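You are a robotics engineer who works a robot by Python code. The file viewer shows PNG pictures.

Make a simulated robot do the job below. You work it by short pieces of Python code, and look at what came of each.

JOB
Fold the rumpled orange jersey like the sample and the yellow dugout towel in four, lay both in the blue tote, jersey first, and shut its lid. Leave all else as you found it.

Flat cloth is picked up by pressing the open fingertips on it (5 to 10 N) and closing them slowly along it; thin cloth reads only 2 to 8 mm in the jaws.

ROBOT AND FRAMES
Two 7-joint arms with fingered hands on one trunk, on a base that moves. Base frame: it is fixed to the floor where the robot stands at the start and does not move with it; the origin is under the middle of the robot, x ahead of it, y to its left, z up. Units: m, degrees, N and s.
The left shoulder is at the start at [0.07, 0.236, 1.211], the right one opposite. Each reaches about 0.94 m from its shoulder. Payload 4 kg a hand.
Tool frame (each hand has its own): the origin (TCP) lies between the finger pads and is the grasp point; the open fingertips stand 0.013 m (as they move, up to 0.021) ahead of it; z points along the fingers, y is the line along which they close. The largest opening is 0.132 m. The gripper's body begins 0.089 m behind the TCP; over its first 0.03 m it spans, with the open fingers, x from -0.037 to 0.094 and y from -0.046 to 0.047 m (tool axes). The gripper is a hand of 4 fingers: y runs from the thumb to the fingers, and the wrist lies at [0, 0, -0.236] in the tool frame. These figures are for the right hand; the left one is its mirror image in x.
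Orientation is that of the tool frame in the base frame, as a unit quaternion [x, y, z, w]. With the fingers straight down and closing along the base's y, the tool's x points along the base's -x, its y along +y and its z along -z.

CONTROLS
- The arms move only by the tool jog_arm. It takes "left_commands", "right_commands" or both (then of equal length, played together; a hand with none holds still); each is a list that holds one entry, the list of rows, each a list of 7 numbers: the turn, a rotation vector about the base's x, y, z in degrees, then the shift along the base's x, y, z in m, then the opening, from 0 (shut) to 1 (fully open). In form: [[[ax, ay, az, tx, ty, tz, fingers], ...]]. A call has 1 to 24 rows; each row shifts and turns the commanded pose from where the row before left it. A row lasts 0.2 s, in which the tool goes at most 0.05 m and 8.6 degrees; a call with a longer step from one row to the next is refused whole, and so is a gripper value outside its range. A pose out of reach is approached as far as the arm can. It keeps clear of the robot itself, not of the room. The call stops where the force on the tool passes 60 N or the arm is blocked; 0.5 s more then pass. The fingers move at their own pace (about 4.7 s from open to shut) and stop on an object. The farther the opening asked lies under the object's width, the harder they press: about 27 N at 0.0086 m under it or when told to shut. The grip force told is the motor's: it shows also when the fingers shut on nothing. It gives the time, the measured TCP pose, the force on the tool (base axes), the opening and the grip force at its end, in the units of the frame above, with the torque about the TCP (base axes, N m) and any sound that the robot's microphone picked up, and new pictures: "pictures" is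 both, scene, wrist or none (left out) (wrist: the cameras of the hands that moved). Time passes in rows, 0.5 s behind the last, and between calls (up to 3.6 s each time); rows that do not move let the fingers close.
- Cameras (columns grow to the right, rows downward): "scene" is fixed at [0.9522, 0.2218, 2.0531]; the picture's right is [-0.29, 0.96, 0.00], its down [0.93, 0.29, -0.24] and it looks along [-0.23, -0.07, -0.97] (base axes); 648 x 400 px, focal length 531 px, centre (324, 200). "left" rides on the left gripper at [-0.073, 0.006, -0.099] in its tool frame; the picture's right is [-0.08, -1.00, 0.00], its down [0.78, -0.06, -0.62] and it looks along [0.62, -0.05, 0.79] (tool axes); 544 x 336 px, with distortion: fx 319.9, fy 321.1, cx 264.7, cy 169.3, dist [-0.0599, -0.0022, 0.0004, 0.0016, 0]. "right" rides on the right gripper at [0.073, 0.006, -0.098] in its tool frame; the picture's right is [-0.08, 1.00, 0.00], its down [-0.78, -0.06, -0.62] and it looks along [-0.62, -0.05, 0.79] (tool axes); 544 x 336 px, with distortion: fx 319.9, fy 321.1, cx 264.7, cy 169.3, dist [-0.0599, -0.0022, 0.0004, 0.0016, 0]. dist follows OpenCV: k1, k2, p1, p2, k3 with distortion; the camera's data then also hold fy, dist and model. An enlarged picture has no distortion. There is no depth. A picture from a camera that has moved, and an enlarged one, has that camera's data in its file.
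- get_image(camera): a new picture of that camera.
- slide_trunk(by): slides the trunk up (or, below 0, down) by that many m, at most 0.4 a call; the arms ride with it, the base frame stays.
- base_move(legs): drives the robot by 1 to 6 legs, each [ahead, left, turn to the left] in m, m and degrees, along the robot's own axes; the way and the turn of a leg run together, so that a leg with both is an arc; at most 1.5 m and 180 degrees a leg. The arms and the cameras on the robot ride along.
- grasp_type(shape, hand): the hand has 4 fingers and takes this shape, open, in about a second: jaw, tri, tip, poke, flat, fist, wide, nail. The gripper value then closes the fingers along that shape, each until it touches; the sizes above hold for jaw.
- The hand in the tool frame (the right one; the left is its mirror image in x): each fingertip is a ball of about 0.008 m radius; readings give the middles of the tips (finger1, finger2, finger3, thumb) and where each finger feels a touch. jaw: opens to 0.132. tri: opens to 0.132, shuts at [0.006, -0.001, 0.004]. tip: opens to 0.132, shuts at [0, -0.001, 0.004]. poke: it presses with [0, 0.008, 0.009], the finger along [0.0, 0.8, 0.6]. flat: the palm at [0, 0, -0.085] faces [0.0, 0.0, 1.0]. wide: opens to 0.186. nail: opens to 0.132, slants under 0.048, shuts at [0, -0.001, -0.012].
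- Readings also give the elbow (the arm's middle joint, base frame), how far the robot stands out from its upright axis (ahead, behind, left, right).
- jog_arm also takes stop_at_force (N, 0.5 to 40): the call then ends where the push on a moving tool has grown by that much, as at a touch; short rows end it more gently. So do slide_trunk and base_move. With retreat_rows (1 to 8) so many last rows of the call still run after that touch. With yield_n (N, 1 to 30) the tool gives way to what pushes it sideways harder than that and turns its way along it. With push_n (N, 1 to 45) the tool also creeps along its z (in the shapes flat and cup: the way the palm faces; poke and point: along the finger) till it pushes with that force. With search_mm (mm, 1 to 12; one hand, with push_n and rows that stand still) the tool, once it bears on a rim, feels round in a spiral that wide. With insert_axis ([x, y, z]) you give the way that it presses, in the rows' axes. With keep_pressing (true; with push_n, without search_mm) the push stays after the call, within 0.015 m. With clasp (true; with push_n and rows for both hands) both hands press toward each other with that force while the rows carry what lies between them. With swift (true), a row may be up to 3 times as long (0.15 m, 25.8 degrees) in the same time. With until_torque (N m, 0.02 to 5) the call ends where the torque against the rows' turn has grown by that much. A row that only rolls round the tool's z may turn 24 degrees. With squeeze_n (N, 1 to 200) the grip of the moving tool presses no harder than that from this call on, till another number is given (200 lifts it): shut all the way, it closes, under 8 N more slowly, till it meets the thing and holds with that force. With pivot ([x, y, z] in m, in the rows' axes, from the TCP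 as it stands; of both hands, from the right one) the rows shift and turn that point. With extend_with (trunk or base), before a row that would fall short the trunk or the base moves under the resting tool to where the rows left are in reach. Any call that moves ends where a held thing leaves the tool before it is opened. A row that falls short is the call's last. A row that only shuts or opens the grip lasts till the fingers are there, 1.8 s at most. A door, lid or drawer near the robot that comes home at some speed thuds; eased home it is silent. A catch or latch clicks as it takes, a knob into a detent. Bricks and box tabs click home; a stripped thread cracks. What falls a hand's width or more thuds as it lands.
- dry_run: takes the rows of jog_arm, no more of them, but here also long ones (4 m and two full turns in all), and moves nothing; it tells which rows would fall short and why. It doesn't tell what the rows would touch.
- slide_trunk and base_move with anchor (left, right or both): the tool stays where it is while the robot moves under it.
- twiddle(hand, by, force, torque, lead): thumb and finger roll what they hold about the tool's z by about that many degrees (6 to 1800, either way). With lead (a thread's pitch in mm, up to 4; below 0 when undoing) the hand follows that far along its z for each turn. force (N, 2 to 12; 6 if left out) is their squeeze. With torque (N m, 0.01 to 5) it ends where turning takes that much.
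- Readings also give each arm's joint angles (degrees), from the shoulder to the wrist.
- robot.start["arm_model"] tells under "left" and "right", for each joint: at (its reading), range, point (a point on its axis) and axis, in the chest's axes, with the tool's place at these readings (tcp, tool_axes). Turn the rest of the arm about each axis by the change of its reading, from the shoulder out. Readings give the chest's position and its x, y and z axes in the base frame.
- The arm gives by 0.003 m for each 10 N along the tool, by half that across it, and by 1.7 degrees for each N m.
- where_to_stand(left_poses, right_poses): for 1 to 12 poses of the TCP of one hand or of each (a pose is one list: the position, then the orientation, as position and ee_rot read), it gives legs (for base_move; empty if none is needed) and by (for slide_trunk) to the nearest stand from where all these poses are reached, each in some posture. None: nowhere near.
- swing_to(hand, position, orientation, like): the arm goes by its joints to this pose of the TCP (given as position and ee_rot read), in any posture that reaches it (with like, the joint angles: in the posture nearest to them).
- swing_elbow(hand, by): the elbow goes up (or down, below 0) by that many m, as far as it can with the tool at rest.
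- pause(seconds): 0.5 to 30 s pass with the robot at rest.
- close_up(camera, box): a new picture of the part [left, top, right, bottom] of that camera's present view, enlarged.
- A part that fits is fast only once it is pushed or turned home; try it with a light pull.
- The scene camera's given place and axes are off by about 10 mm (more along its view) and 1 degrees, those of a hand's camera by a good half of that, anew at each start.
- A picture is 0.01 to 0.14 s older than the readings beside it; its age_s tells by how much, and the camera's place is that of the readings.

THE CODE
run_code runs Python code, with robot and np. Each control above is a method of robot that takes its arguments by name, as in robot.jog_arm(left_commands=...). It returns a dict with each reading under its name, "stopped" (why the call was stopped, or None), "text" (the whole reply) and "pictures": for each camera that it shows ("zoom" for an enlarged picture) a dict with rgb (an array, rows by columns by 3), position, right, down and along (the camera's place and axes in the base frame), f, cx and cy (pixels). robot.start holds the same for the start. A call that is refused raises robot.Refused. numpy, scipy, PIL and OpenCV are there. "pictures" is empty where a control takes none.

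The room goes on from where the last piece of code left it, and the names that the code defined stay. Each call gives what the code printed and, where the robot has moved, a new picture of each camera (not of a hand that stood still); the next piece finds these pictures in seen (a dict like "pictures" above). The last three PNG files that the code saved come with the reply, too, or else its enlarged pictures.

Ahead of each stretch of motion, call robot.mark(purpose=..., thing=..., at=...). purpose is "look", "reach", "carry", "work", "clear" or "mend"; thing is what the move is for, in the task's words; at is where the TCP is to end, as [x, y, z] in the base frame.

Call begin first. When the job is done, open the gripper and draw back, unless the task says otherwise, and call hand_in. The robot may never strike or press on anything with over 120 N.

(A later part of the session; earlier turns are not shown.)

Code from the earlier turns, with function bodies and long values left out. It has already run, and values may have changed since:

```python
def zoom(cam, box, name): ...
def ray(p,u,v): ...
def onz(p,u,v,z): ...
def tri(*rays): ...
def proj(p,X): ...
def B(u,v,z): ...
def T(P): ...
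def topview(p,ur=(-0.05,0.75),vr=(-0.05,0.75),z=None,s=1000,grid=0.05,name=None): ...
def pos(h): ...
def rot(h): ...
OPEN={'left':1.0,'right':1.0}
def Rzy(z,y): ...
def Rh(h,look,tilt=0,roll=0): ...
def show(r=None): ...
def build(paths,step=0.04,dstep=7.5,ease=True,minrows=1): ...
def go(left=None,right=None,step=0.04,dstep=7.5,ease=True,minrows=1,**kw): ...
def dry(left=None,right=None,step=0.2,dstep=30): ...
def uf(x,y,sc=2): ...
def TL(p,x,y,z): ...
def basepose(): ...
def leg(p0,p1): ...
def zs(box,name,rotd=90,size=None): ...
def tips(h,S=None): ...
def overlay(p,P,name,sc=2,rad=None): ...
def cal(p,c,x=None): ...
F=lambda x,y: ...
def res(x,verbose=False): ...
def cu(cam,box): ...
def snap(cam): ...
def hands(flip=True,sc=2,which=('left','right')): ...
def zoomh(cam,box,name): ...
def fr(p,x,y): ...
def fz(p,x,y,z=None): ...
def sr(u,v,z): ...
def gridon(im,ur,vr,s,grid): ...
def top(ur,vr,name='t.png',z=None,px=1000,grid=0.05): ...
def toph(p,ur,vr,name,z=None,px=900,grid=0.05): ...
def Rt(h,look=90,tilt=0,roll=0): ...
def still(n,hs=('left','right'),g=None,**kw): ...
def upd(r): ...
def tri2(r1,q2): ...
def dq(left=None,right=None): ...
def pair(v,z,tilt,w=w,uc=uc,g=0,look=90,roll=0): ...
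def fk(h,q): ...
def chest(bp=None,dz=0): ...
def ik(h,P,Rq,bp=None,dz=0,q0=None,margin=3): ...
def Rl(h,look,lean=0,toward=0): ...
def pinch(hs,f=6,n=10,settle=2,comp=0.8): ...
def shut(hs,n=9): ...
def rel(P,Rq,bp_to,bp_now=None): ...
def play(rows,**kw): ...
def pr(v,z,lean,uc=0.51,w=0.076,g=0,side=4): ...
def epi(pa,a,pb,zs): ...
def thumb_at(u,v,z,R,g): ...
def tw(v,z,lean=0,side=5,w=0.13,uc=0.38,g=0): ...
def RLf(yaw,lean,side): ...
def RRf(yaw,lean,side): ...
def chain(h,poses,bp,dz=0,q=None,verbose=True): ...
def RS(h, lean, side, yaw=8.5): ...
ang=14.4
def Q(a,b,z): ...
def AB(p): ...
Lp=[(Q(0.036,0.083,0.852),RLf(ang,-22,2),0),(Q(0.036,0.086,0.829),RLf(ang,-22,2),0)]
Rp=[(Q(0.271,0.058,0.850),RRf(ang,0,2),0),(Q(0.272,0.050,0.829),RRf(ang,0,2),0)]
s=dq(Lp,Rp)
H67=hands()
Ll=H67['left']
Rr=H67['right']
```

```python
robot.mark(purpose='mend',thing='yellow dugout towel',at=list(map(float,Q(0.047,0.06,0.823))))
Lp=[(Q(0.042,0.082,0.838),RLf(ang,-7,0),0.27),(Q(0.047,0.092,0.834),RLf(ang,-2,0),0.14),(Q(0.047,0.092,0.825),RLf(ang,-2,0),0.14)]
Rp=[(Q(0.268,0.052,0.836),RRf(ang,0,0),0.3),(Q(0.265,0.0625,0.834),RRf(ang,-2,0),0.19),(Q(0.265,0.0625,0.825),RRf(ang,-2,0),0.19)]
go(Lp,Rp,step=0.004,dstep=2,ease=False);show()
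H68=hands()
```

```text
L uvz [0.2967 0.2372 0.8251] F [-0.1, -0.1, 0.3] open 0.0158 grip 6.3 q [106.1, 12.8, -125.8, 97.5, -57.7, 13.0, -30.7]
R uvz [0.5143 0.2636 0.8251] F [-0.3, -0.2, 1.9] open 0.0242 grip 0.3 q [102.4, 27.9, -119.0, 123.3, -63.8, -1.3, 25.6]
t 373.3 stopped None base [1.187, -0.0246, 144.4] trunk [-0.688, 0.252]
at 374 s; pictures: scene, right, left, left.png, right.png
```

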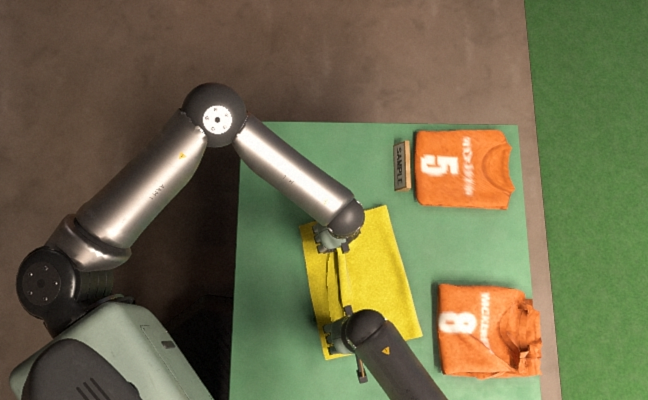

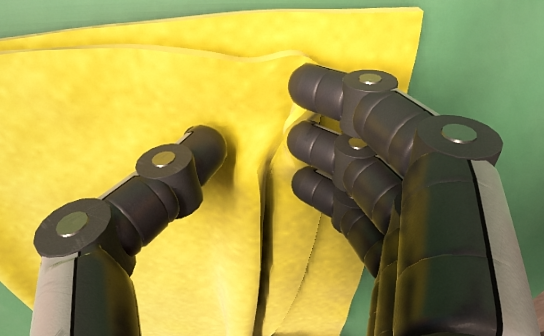

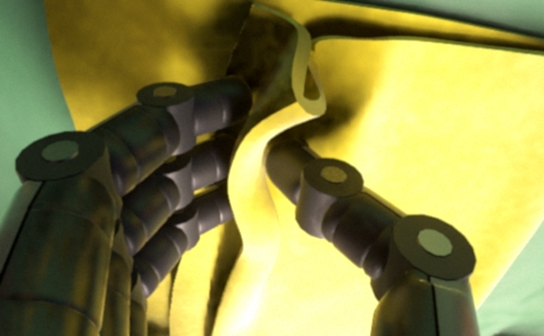

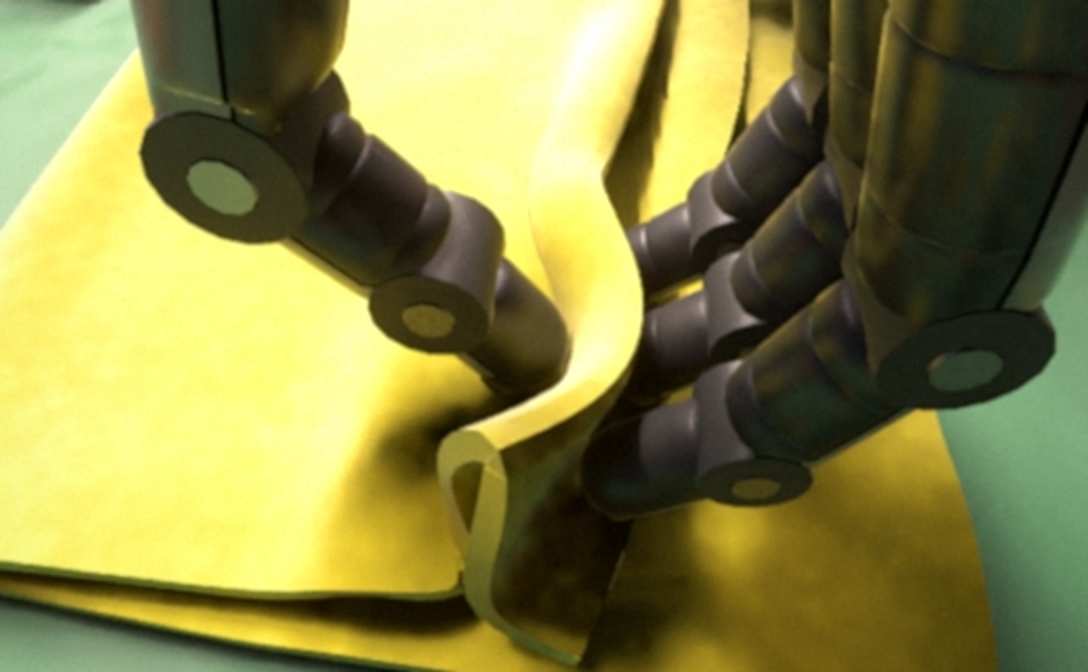

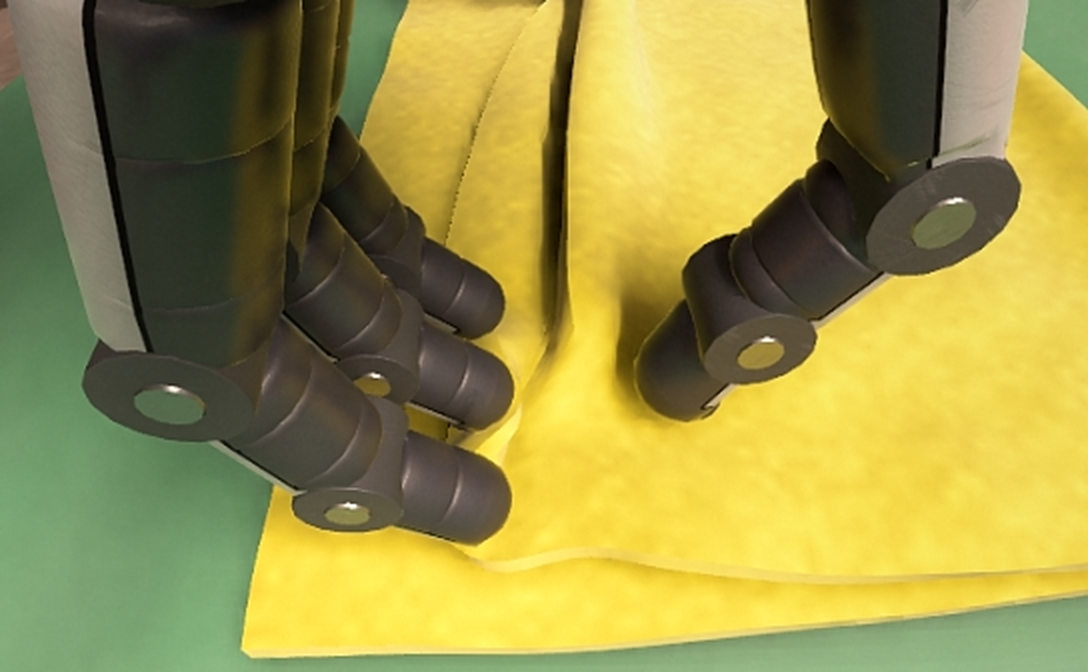

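```python
def stroke(ds,f=4,n=12,settle=3):
    rows={}
    for h,d in ds.items():
        y=rot(h).apply([0,1,0]);y[2]=0;y/=np.linalg.norm(y);s=y*d/2/n
        g1=OPEN[h]+d/0.132
        rows[h]=[[0,0,0,0,0,0,OPEN[h]]]*settle+[[0,0,0,float(s[0]),float(s[1]),0,float(g)] for g in np.linspace(OPEN[h],g1,n+1)[1:]]
    r=play(rows,push_n=f);show();return r
stroke({'left':0.066,'right':0.030},f=4,n=14)
H69=hands()
top((0.15,0.66),(0.05,0.55),'top.png',0.81,900,0.02)
```

```text
L uvz [0.3047 0.2057 0.8253] F [-0.1, -0.2, 0.9] open 0.0832 grip 0.0 q [106.6, 16.2, -125.4, 104.9, -57.9, 9.4, -27.7]
R uvz [0.5186 0.2496 0.82  ] F [0.2, -0.7, 3.6] open 0.0568 grip 0.0 q [101.4, 26.9, -118.8, 125.0, -63.9, -3.3, 28.1]
t 377.6 stopped None base [1.187, -0.0246, 144.4] trunk [-0.688, 0.252]
at 378 s; pictures: scene, right, left, left.png, right.png, top.png
```

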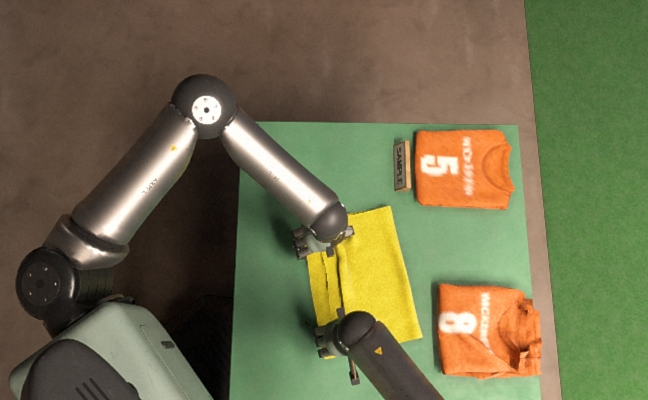

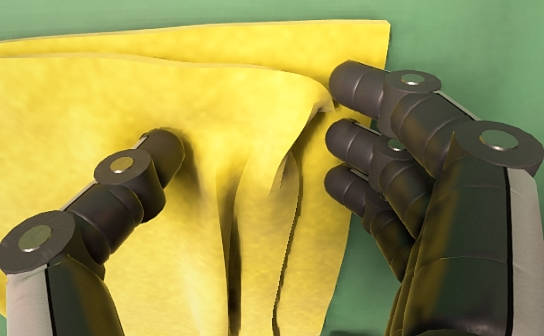

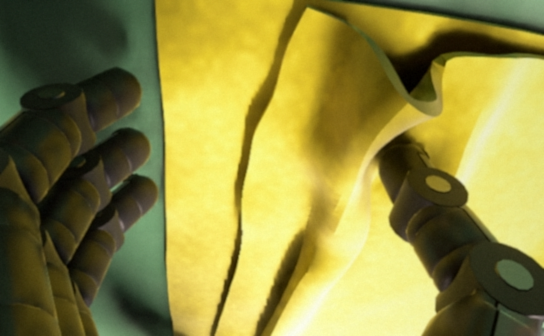

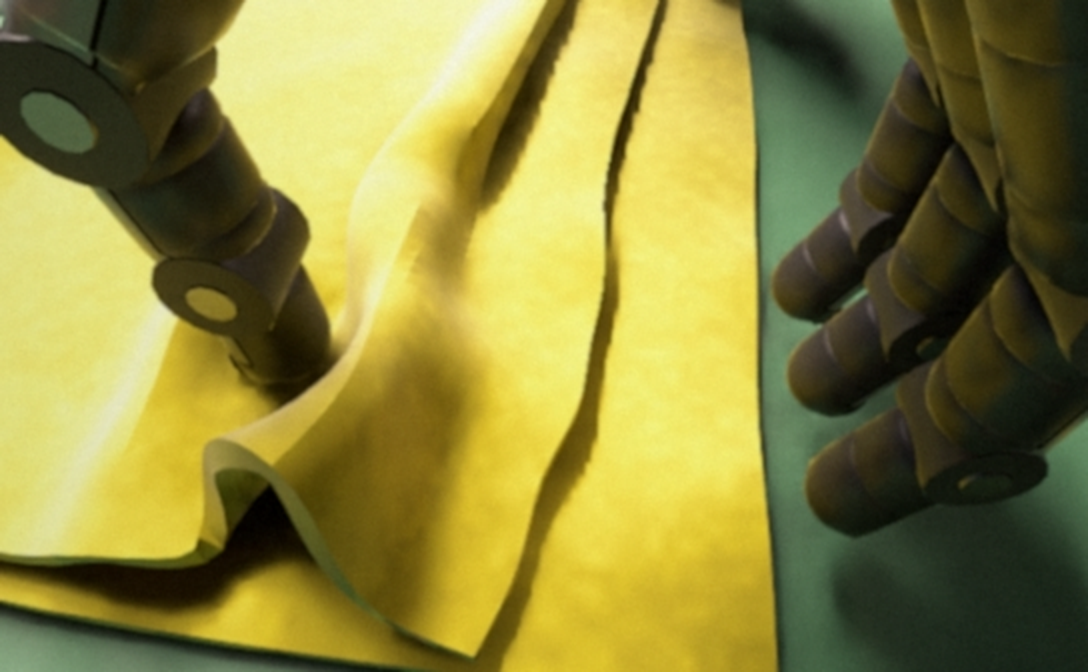

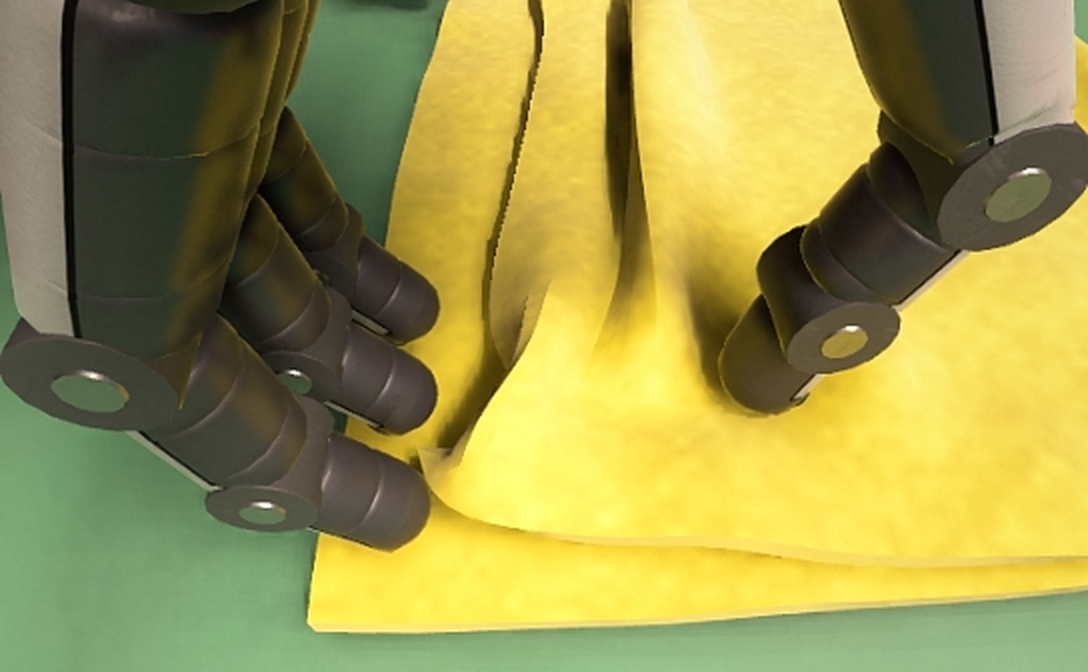

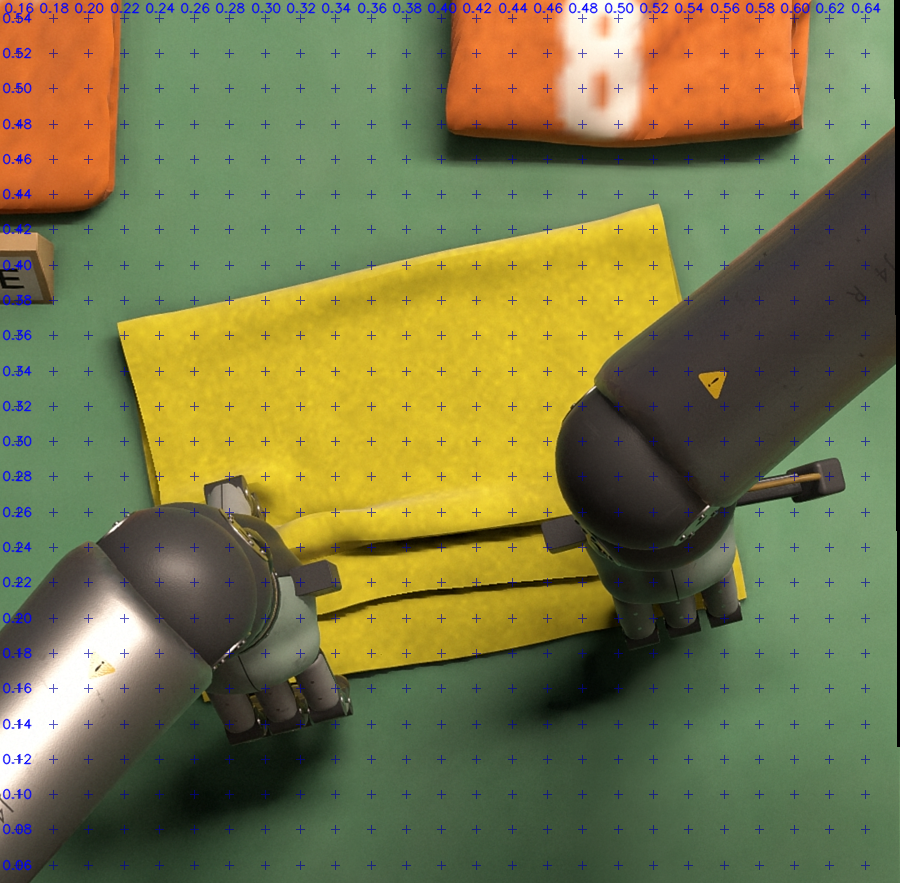

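```python
Ll=H69['left'];Rr=H69['right']
print('L edge',[AB(fz(Ll,*q,0.813)) for q in[(473,657),(545,475),(590,370),(607,200),(640,50)]])
print('L base',[AB(fz(Ll,*q,0.813)) for q in[(370,600),(440,420),(480,210),(560,20)]],'low edge',[AB(fz(Ll,*q,0.805)) for q in[(778,665),(757,300),(742,20)]])
print('R edge',[AB(fz(Rr,*q,0.813)) for q in[(422,452),(505,370),(492,260),(540,50)]])
print('R base',[AB(fz(Rr,*q,0.813)) for q in[(600,340),(615,230),(610,50)]],'low corner',AB(fz(Rr,309,628,0.805)),[AB(fz(Rr,*q,0.805)) for q in[(385,240),(445,10)]])
for h in('left','right'): print(h,[(AB(T(x)),round(float(x[2]),3)) for x in tips(h)])
z2=zoomh('right',[330,250,730,600],'zr.png')
```

```text
L edge [(-0.005, 0.0695), (0.0261, 0.0614), (0.0498, 0.0544), (0.102, 0.0526), (0.178, 0.044)]
L base [(0.0017, 0.0872), (0.0354, 0.0822), (0.0943, 0.0837), (0.1942, 0.0716)] low edge [(-0.0008, 0.0197), (0.0799, 0.0148), (0.2232, 0.0032)]
R edge [(0.2762, 0.0183), (0.2586, 0.0345), (0.2262, 0.032), (0.1271, 0.0485)]
R base [(0.2526, 0.055), (0.2188, 0.0624), (0.1301, 0.0721)] low corner (0.305, -0.0017) [(0.2075, 0.0024), (0.0735, 0.0124)]
left [((0.0234, 0.0086), 0.822), ((0.0468, 0.0092), 0.823), ((0.0694, 0.0084), 0.822), ((0.0462, 0.115), 0.821)]
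right [((0.2876, 0.0127), 0.817), ((0.2651, 0.0129), 0.816), ((0.2411, 0.0123), 0.816), ((0.2651, 0.0875), 0.816)]
at 378 s; pictures: zr.png
```

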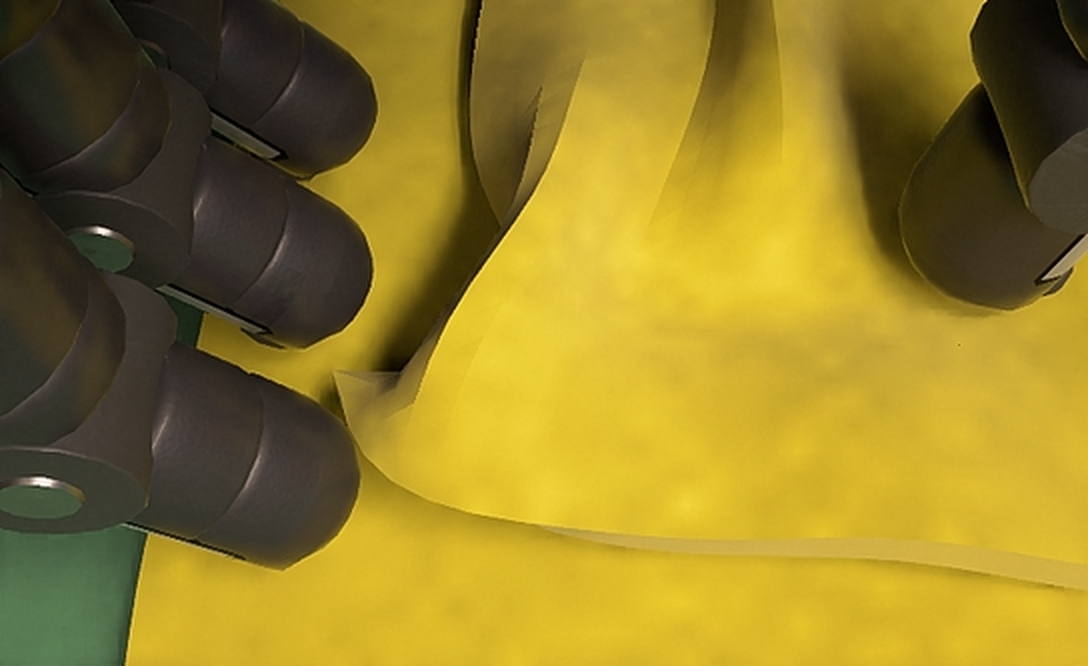

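```python
a2=11.0
gl=(0.126-0.068-0.018)/0.132;gr=(0.098-0.047-0.018)/0.132
Lp=[(Q(0.05,0.066,0.846),RLf(a2,0,1),0.55),(Q(0.062,0.096,0.846),RLf(a2,0,1),gl),(Q(0.062,0.096,0.842),RLf(a2,0,1),gl),(Q(0.062,0.096,0.8205),RLf(a2,0,1),gl)]
Rp=[(Q(0.262,0.050,0.846),RRf(a2,0,1),0.40),(Q(0.222,0.0715,0.846),RRf(a2,0,1),gr),(Q(0.222,0.0715,0.842),RRf(a2,0,1),gr),(Q(0.222,0.0715,0.8205),RRf(a2,0,1),gr)]
print(gl,gr,dq(Lp,Rp))
go(Lp,Rp,step=0.008);show()
H70=hands()
```

```text
0.303030303030303 0.25 every row is in reach
L uvz [0.3107 0.2461 0.823 ] F [0.0, 0.2, 7.0] open 0.0408 grip 0.1 q [105.0, 12.9, -124.6, 98.2, -56.4, 10.6, -33.3]
R uvz [0.4712 0.2613 0.8214] F [0.4, 0.5, 4.6] open 0.0344 grip 0.0 q [100.8, 21.8, -117.4, 117.2, -63.8, -1.7, 29.8]
t 380.9 stopped None base [1.187, -0.0246, 144.4] trunk [-0.688, 0.252]
at 381 s; pictures: scene, right, left, left.png, right.png
```

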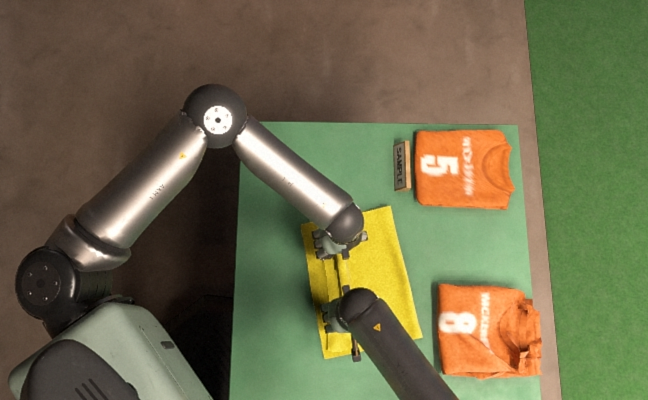

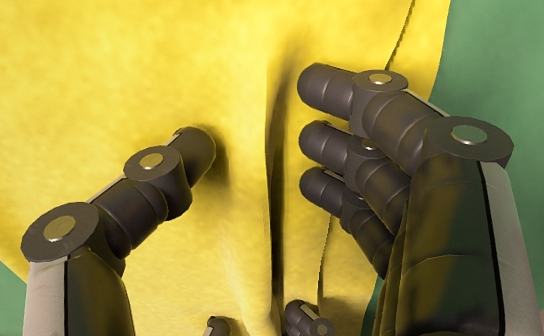

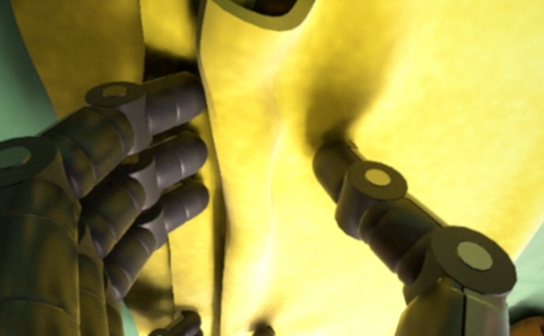

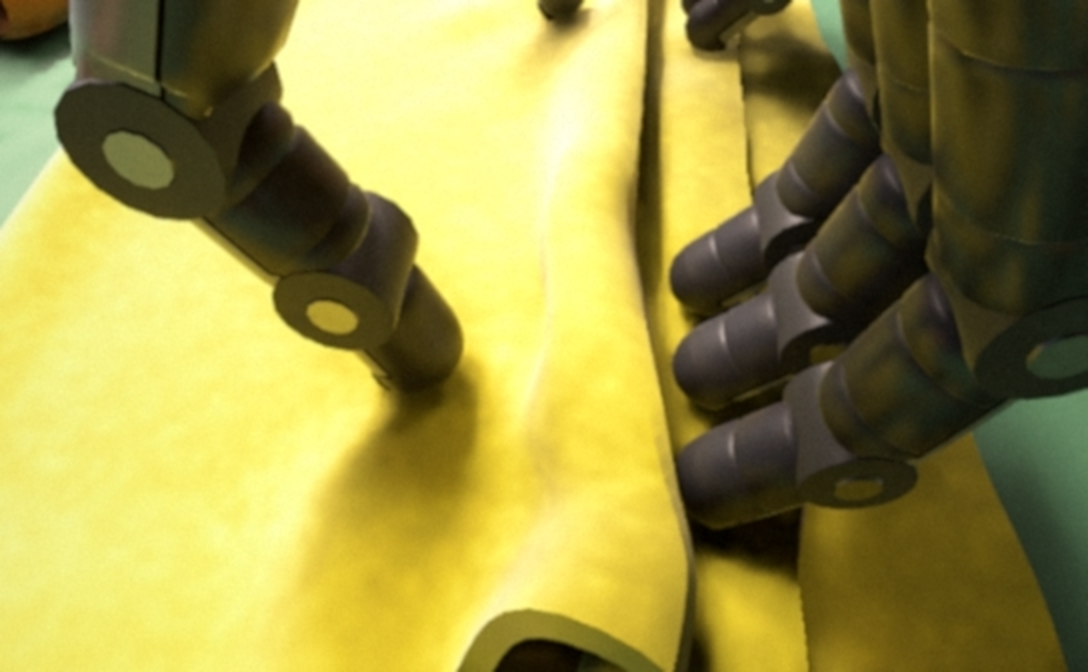

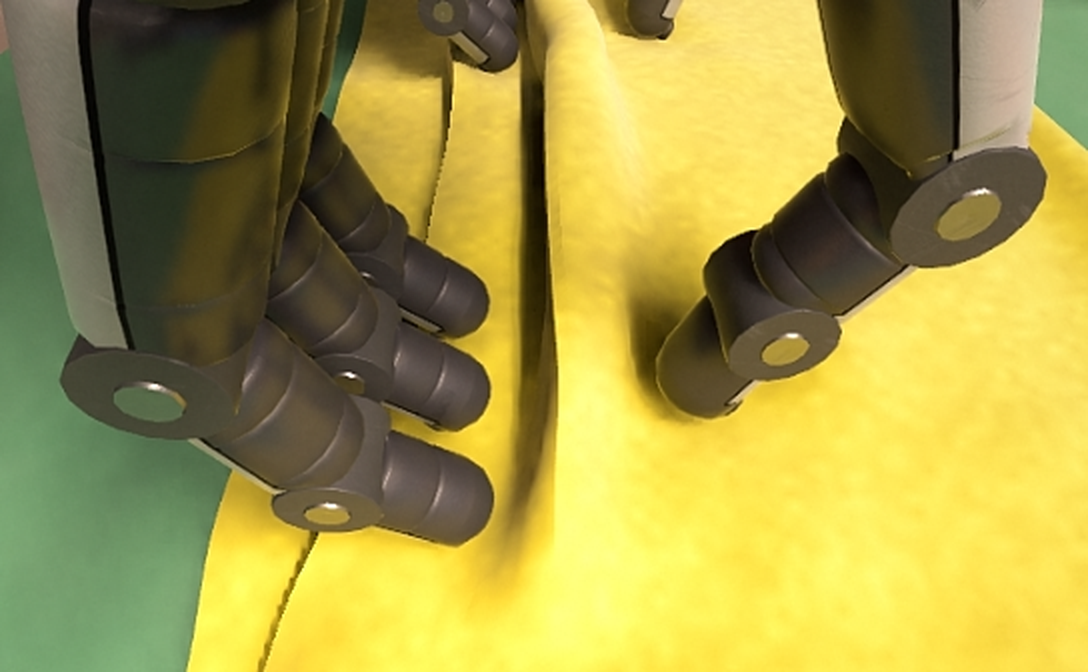

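```python
def stroke2(ds,dz,n=10):
    rows={}
    for h,d in ds.items():
        y=rot(h).apply([0,1,0]);y[2]=0;y/=np.linalg.norm(y);s=y*d/2/n
        g1=OPEN[h]+d/0.132
        rows[h]=[[0,0,0,float(s[0]),float(s[1]),dz[h]/n,float(g)] for g in np.linspace(OPEN[h],g1,n+1)[1:]]
    r=play(rows);show();return r
stroke2({'left':0.040,'right':0.031},{'left':0.001,'right':0.0})
H71=hands()
top((0.15,0.66),(0.05,0.55),'top.png',0.81,900,0.02)
```

```text
L uvz [0.3148 0.2264 0.8231] F [-0.1, -0.4, 5.4] open 0.0838 grip 18.0 q [105.4, 15.0, -124.4, 102.7, -56.6, 8.7, -31.5]
R uvz [0.4735 0.2465 0.8211] F [0.2, 0.3, 4.6] open 0.0676 grip 15.8 q [100.4, 20.8, -116.8, 118.9, -64.3, -2.5, 32.5]
t 383.4 stopped None base [1.1871, -0.0246, 144.4] trunk [-0.688, 0.252]
at 384 s; pictures: scene, right, left, left.png, right.png, top.png
```

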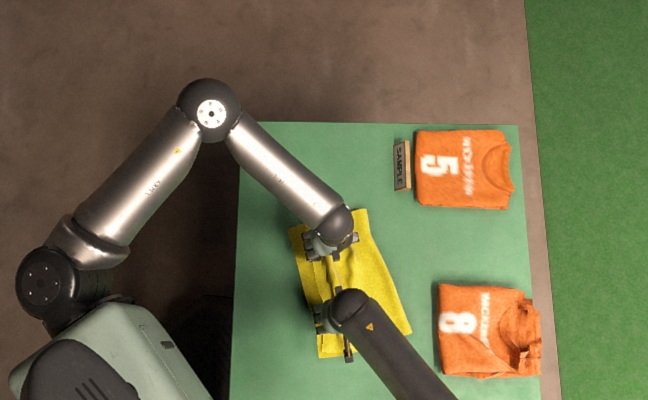

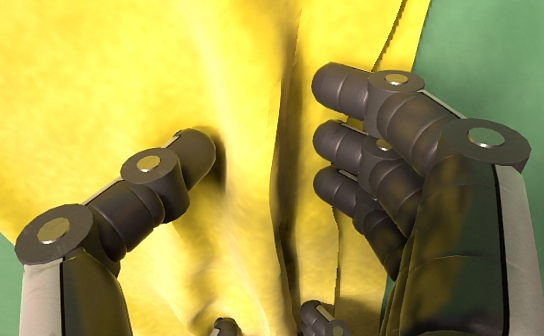

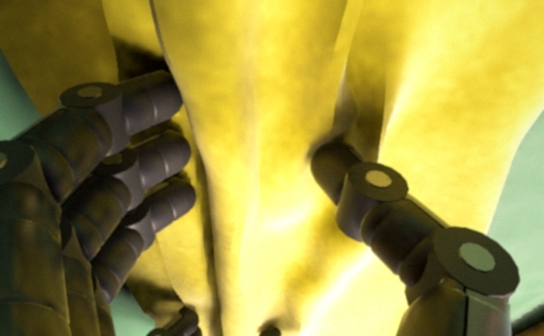

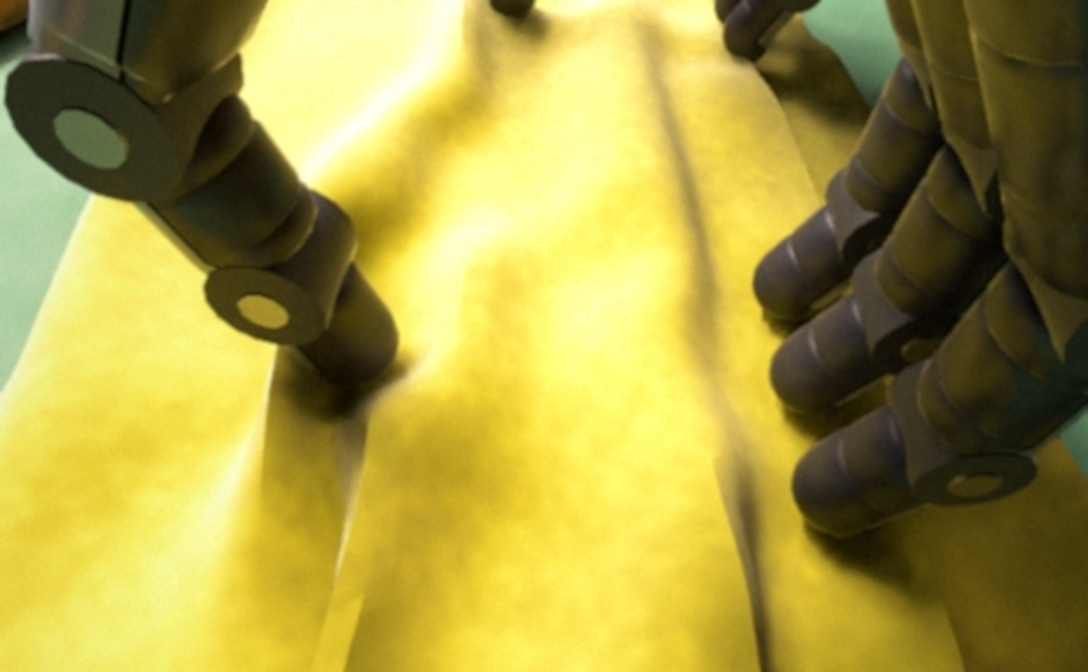

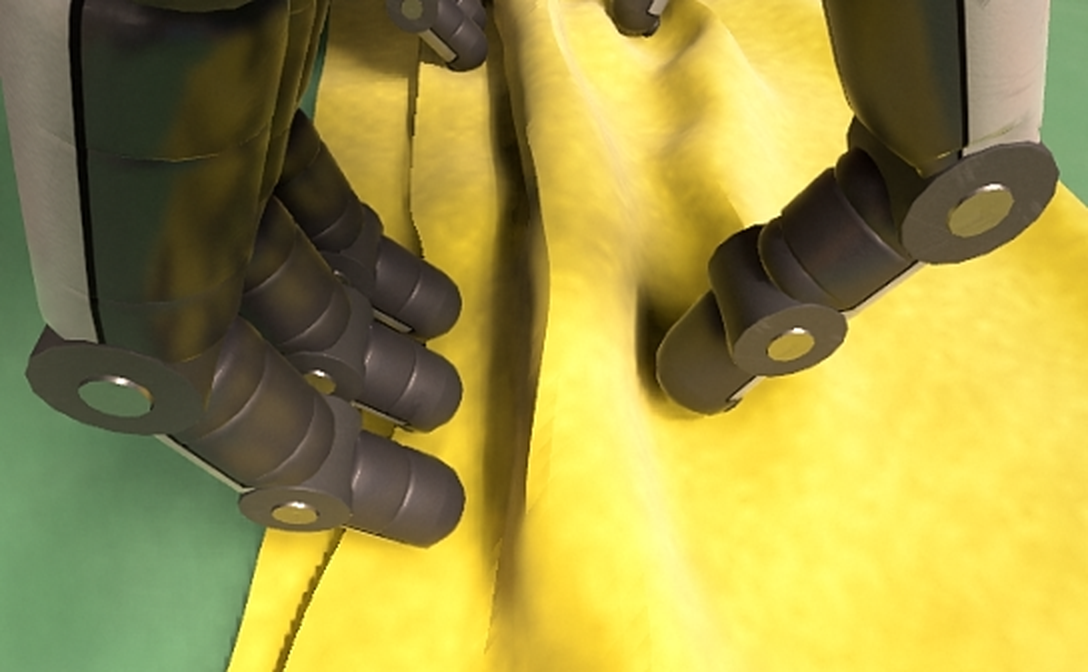

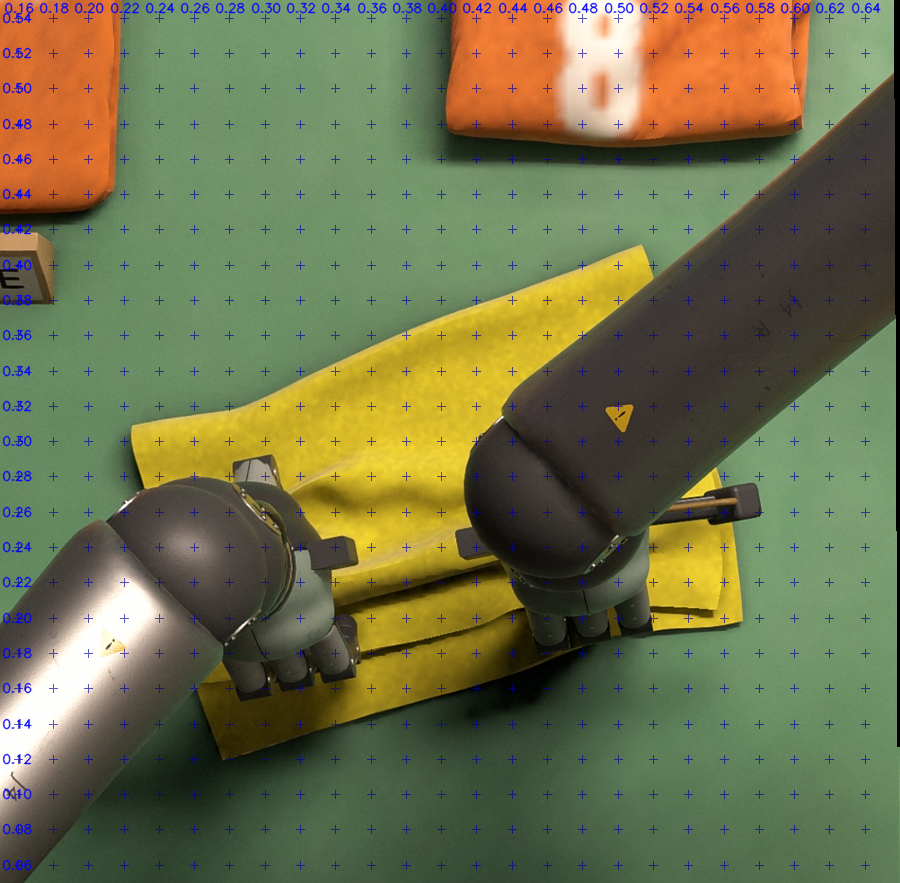

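```python
robot.mark(purpose='mend',thing='yellow dugout towel',at=list(map(float,pos('right')+[0,0,0.11])))
Lp=[(pos('left')+[0,0,0.025],None,None),(B(0.275,0.20,0.93),RLf(12,0,0),0.5)]
Rp=[(pos('right')+[0,0,0.025],None,None),(B(0.55,0.24,0.93),RRf(12,0,0),0.45)]
go(Lp,Rp,step=0.025);show()
H72=hands()
top((0.15,0.66),(0.05,0.55),'top.png',0.81,900,0.02)
```

```text
L uvz [0.274  0.199  0.9275] F [-0.5, 0.3, 0.1] open 0.0646 grip 0.0 q [118.4, 24.1, -121.6, 110.4, -63.0, 17.4, -32.8]
R uvz [0.5501 0.2396 0.9281] F [0.4, 0.0, -0.1] open 0.0588 grip 0.0 q [114.5, 33.1, -109.3, 138.7, -71.1, 9.0, 39.8]
t 386.0 stopped None base [1.1871, -0.0246, 144.4] trunk [-0.688, 0.252]
at 386 s; pictures: scene, right, left, left.png, right.png, top.png
```

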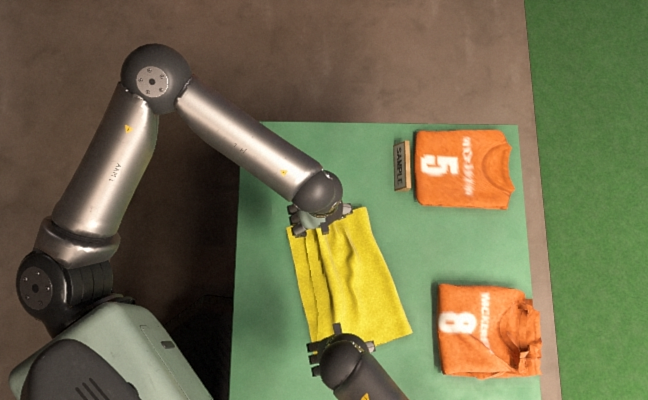

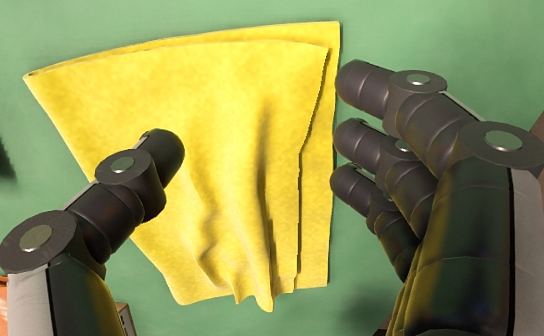

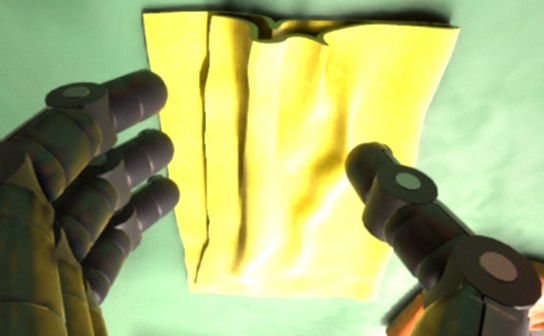

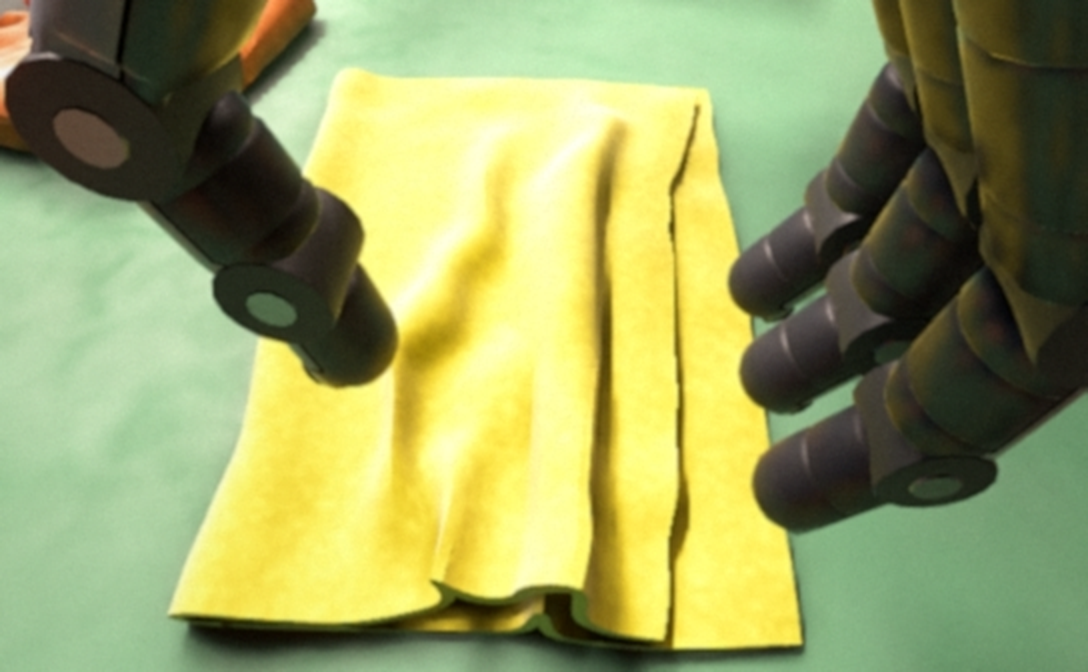

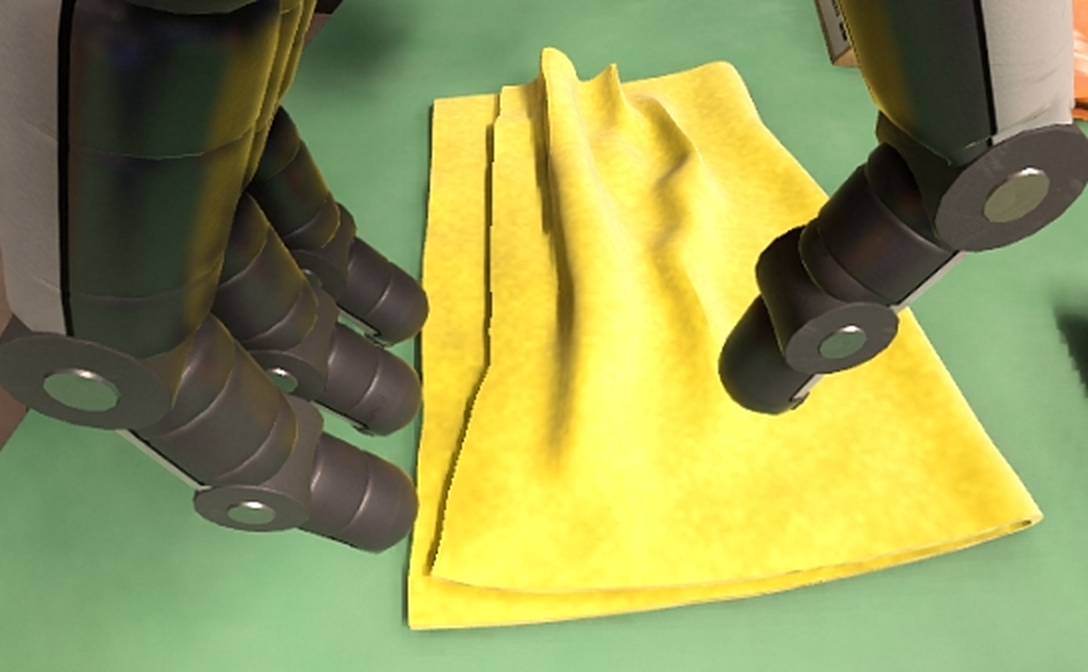

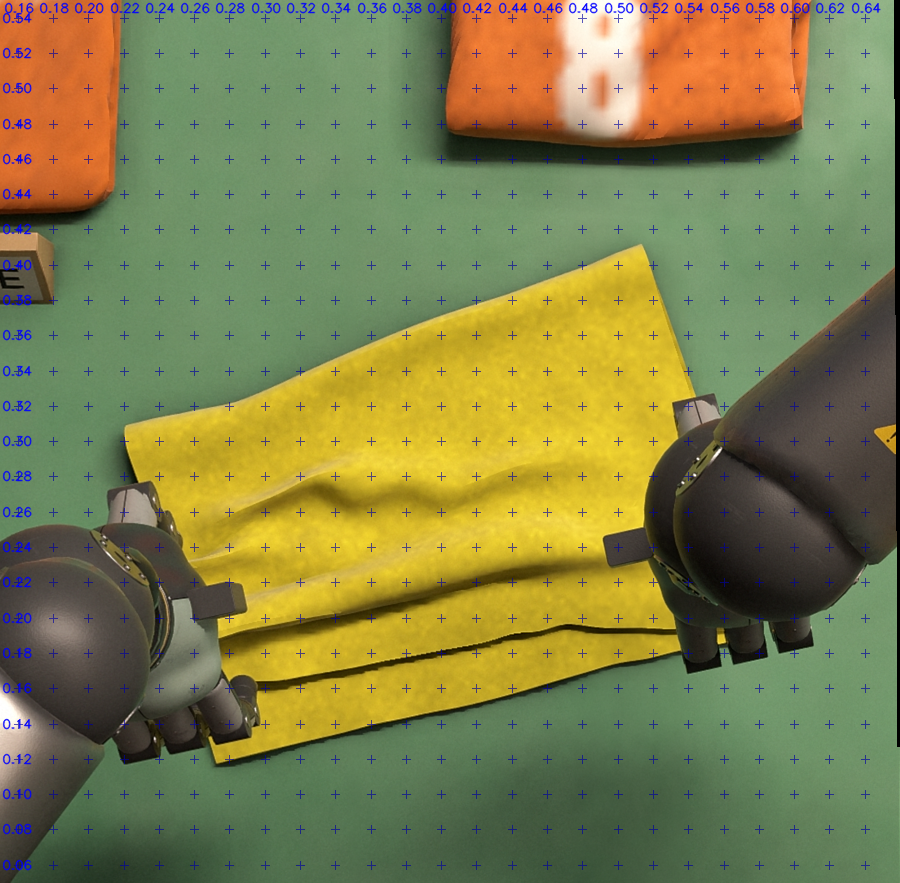

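```python
bp=basepose()
def frame(c,ang):
    e=np.array([np.cos(np.radians(ang)),np.sin(np.radians(ang))]);f=np.array([-e[1],e[0]])
    return lambda a,b,z:B(*(np.array(c)+a*e+b*f),z)
F=frame((0.435,0.155),15)
w2=0.119
Lseq=[(B(0.255,0.30,0.82),RLf(12,0,0)),(F(-w2,0.08,0.98),RLf(15,-10,3)),(F(-w2,0.0,1.075),RLf(15,-18,5)),(F(-w2,0.12,0.95),RLf(15,-15,3)),(F(-w2,0.21,0.83),RLf(15,-10,0))]
Rseq=[(B(0.49,0.385,0.82),RRf(21,0,0)),(F(w2,0.09,0.98),RRf(15,-10,3)),(F(w2,0.0,1.075),RRf(15,-18,5)),(F(w2,0.12,0.95),RRf(15,-15,3)),(F(w2,0.21,0.83),RRf(15,-10,0))]
for o in chain('left',Lseq,bp):print('  L',o)
for o in chain('right',Rseq,bp):print('  R',o)
Ll=H72['left'];Rr=H72['right']
print([fz(Ll,*q,0.811) for q in[(170,612),(205,520),(240,430)]],[fz(Rr,*q,0.811) for q in[(1043,517),(1000,450),(940,360)]])
```

```text
L (np.float64(0.0), np.float64(0.0), [103.0, 7.0, -129.0, 78.0, -55.0, 20.0, -44.0], [0.22, 0.05, 1.27])
  L (np.float64(0.0), np.float64(0.0), [121.0, 18.0, -120.0, 100.0, -69.0, 36.0, -35.0], [0.2, -0.02, 1.37])
  L (np.float64(0.0), np.float64(0.0), [132.0, 23.0, -117.0, 107.0, -79.0, 52.0, -37.0], [0.2, -0.08, 1.42])
  L (np.float64(0.0), np.float64(0.0), [116.0, 7.0, -127.0, 83.0, -70.0, 44.0, -44.0], [0.23, 0.03, 1.35])
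  L (np.float64(0.0), np.float64(0.0), [100.0, -8.0, -138.0, 55.0, -60.0, 43.0, -48.0], [0.29, 0.1, 1.25])
  R (np.float64(0.0), np.float64(0.0), [103.0, 30.0, -123.0, 103.0, -62.0, 5.0, -2.0], [0.74, 0.42, 1.26])
  R (np.float64(0.0), np.float64(0.0), [117.0, 39.0, -107.0, 124.0, -72.0, 26.0, 20.0], [0.8, 0.41, 1.33])
  R (np.float64(0.0), np.float64(0.0), [124.0, 41.0, -95.0, 132.0, -69.0, 44.0, 35.0], [0.83, 0.39, 1.36])
  R (np.float64(0.0), np.float64(0.0), [114.0, 38.0, -113.0, 115.0, -69.0, 28.0, 11.0], [0.8, 0.41, 1.32])
  R (np.float64(0.0), np.float64(0.0), [102.0, 30.0, -122.0, 95.0, -64.0, 18.0, -4.0], [0.74, 0.42, 1.26])
[array([0.2211, 0.3148, 0.811 ]), array([0.2513, 0.3219, 0.811 ]), array([0.2861, 0.3302, 0.811 ])] [array([0.509 , 0.4127, 0.811 ]), array([0.4819, 0.4036, 0.811 ]), array([0.4395, 0.3891, 0.811 ])]
at 386 s; pictures: none, as the robot has not moved
```

```python
Lp=[(B(0.258,0.29,0.88),RLf(13,-7,0),0.28),(B(0.2548,0.3034,0.85),RLf(13,-7,0),0.27),(B(0.2548,0.3034,0.8235),RLf(13,-7,0),0.27)]
Rp=[(B(0.492,0.365,0.88),RRf(19,-7,0),0.28),(B(0.4845,0.385,0.85),RRf(19,-7,0),0.27),(B(0.4845,0.385,0.8235),RRf(19,-7,0),0.27)]
s=dq(Lp,Rp);print(s)
if 'every' in s:
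    robot.mark(purpose='mend',thing='yellow dugout towel',at=list(map(float,Rp[-1][0])))
    go(Lp,Rp,step=0.02);show()
    H73=hands()
```

```text
every row is in reach
L uvz [0.2549 0.304  0.8237] F [-0.6, 0.1, 0.9] open 0.0352 grip 0.0 q [101.2, 2.1, -128.5, 68.7, -63.2, 28.1, -48.0]
R uvz [0.4848 0.3847 0.8237] F [0.4, 0.2, 0.0] open 0.0348 grip 0.0 q [102.1, 29.6, -121.6, 98.0, -63.8, 13.8, -3.6]
t 389.4 stopped None base [1.187, -0.0246, 144.4] trunk [-0.688, 0.252]
at 389 s; pictures: scene, right, left, left.png, right.png
```

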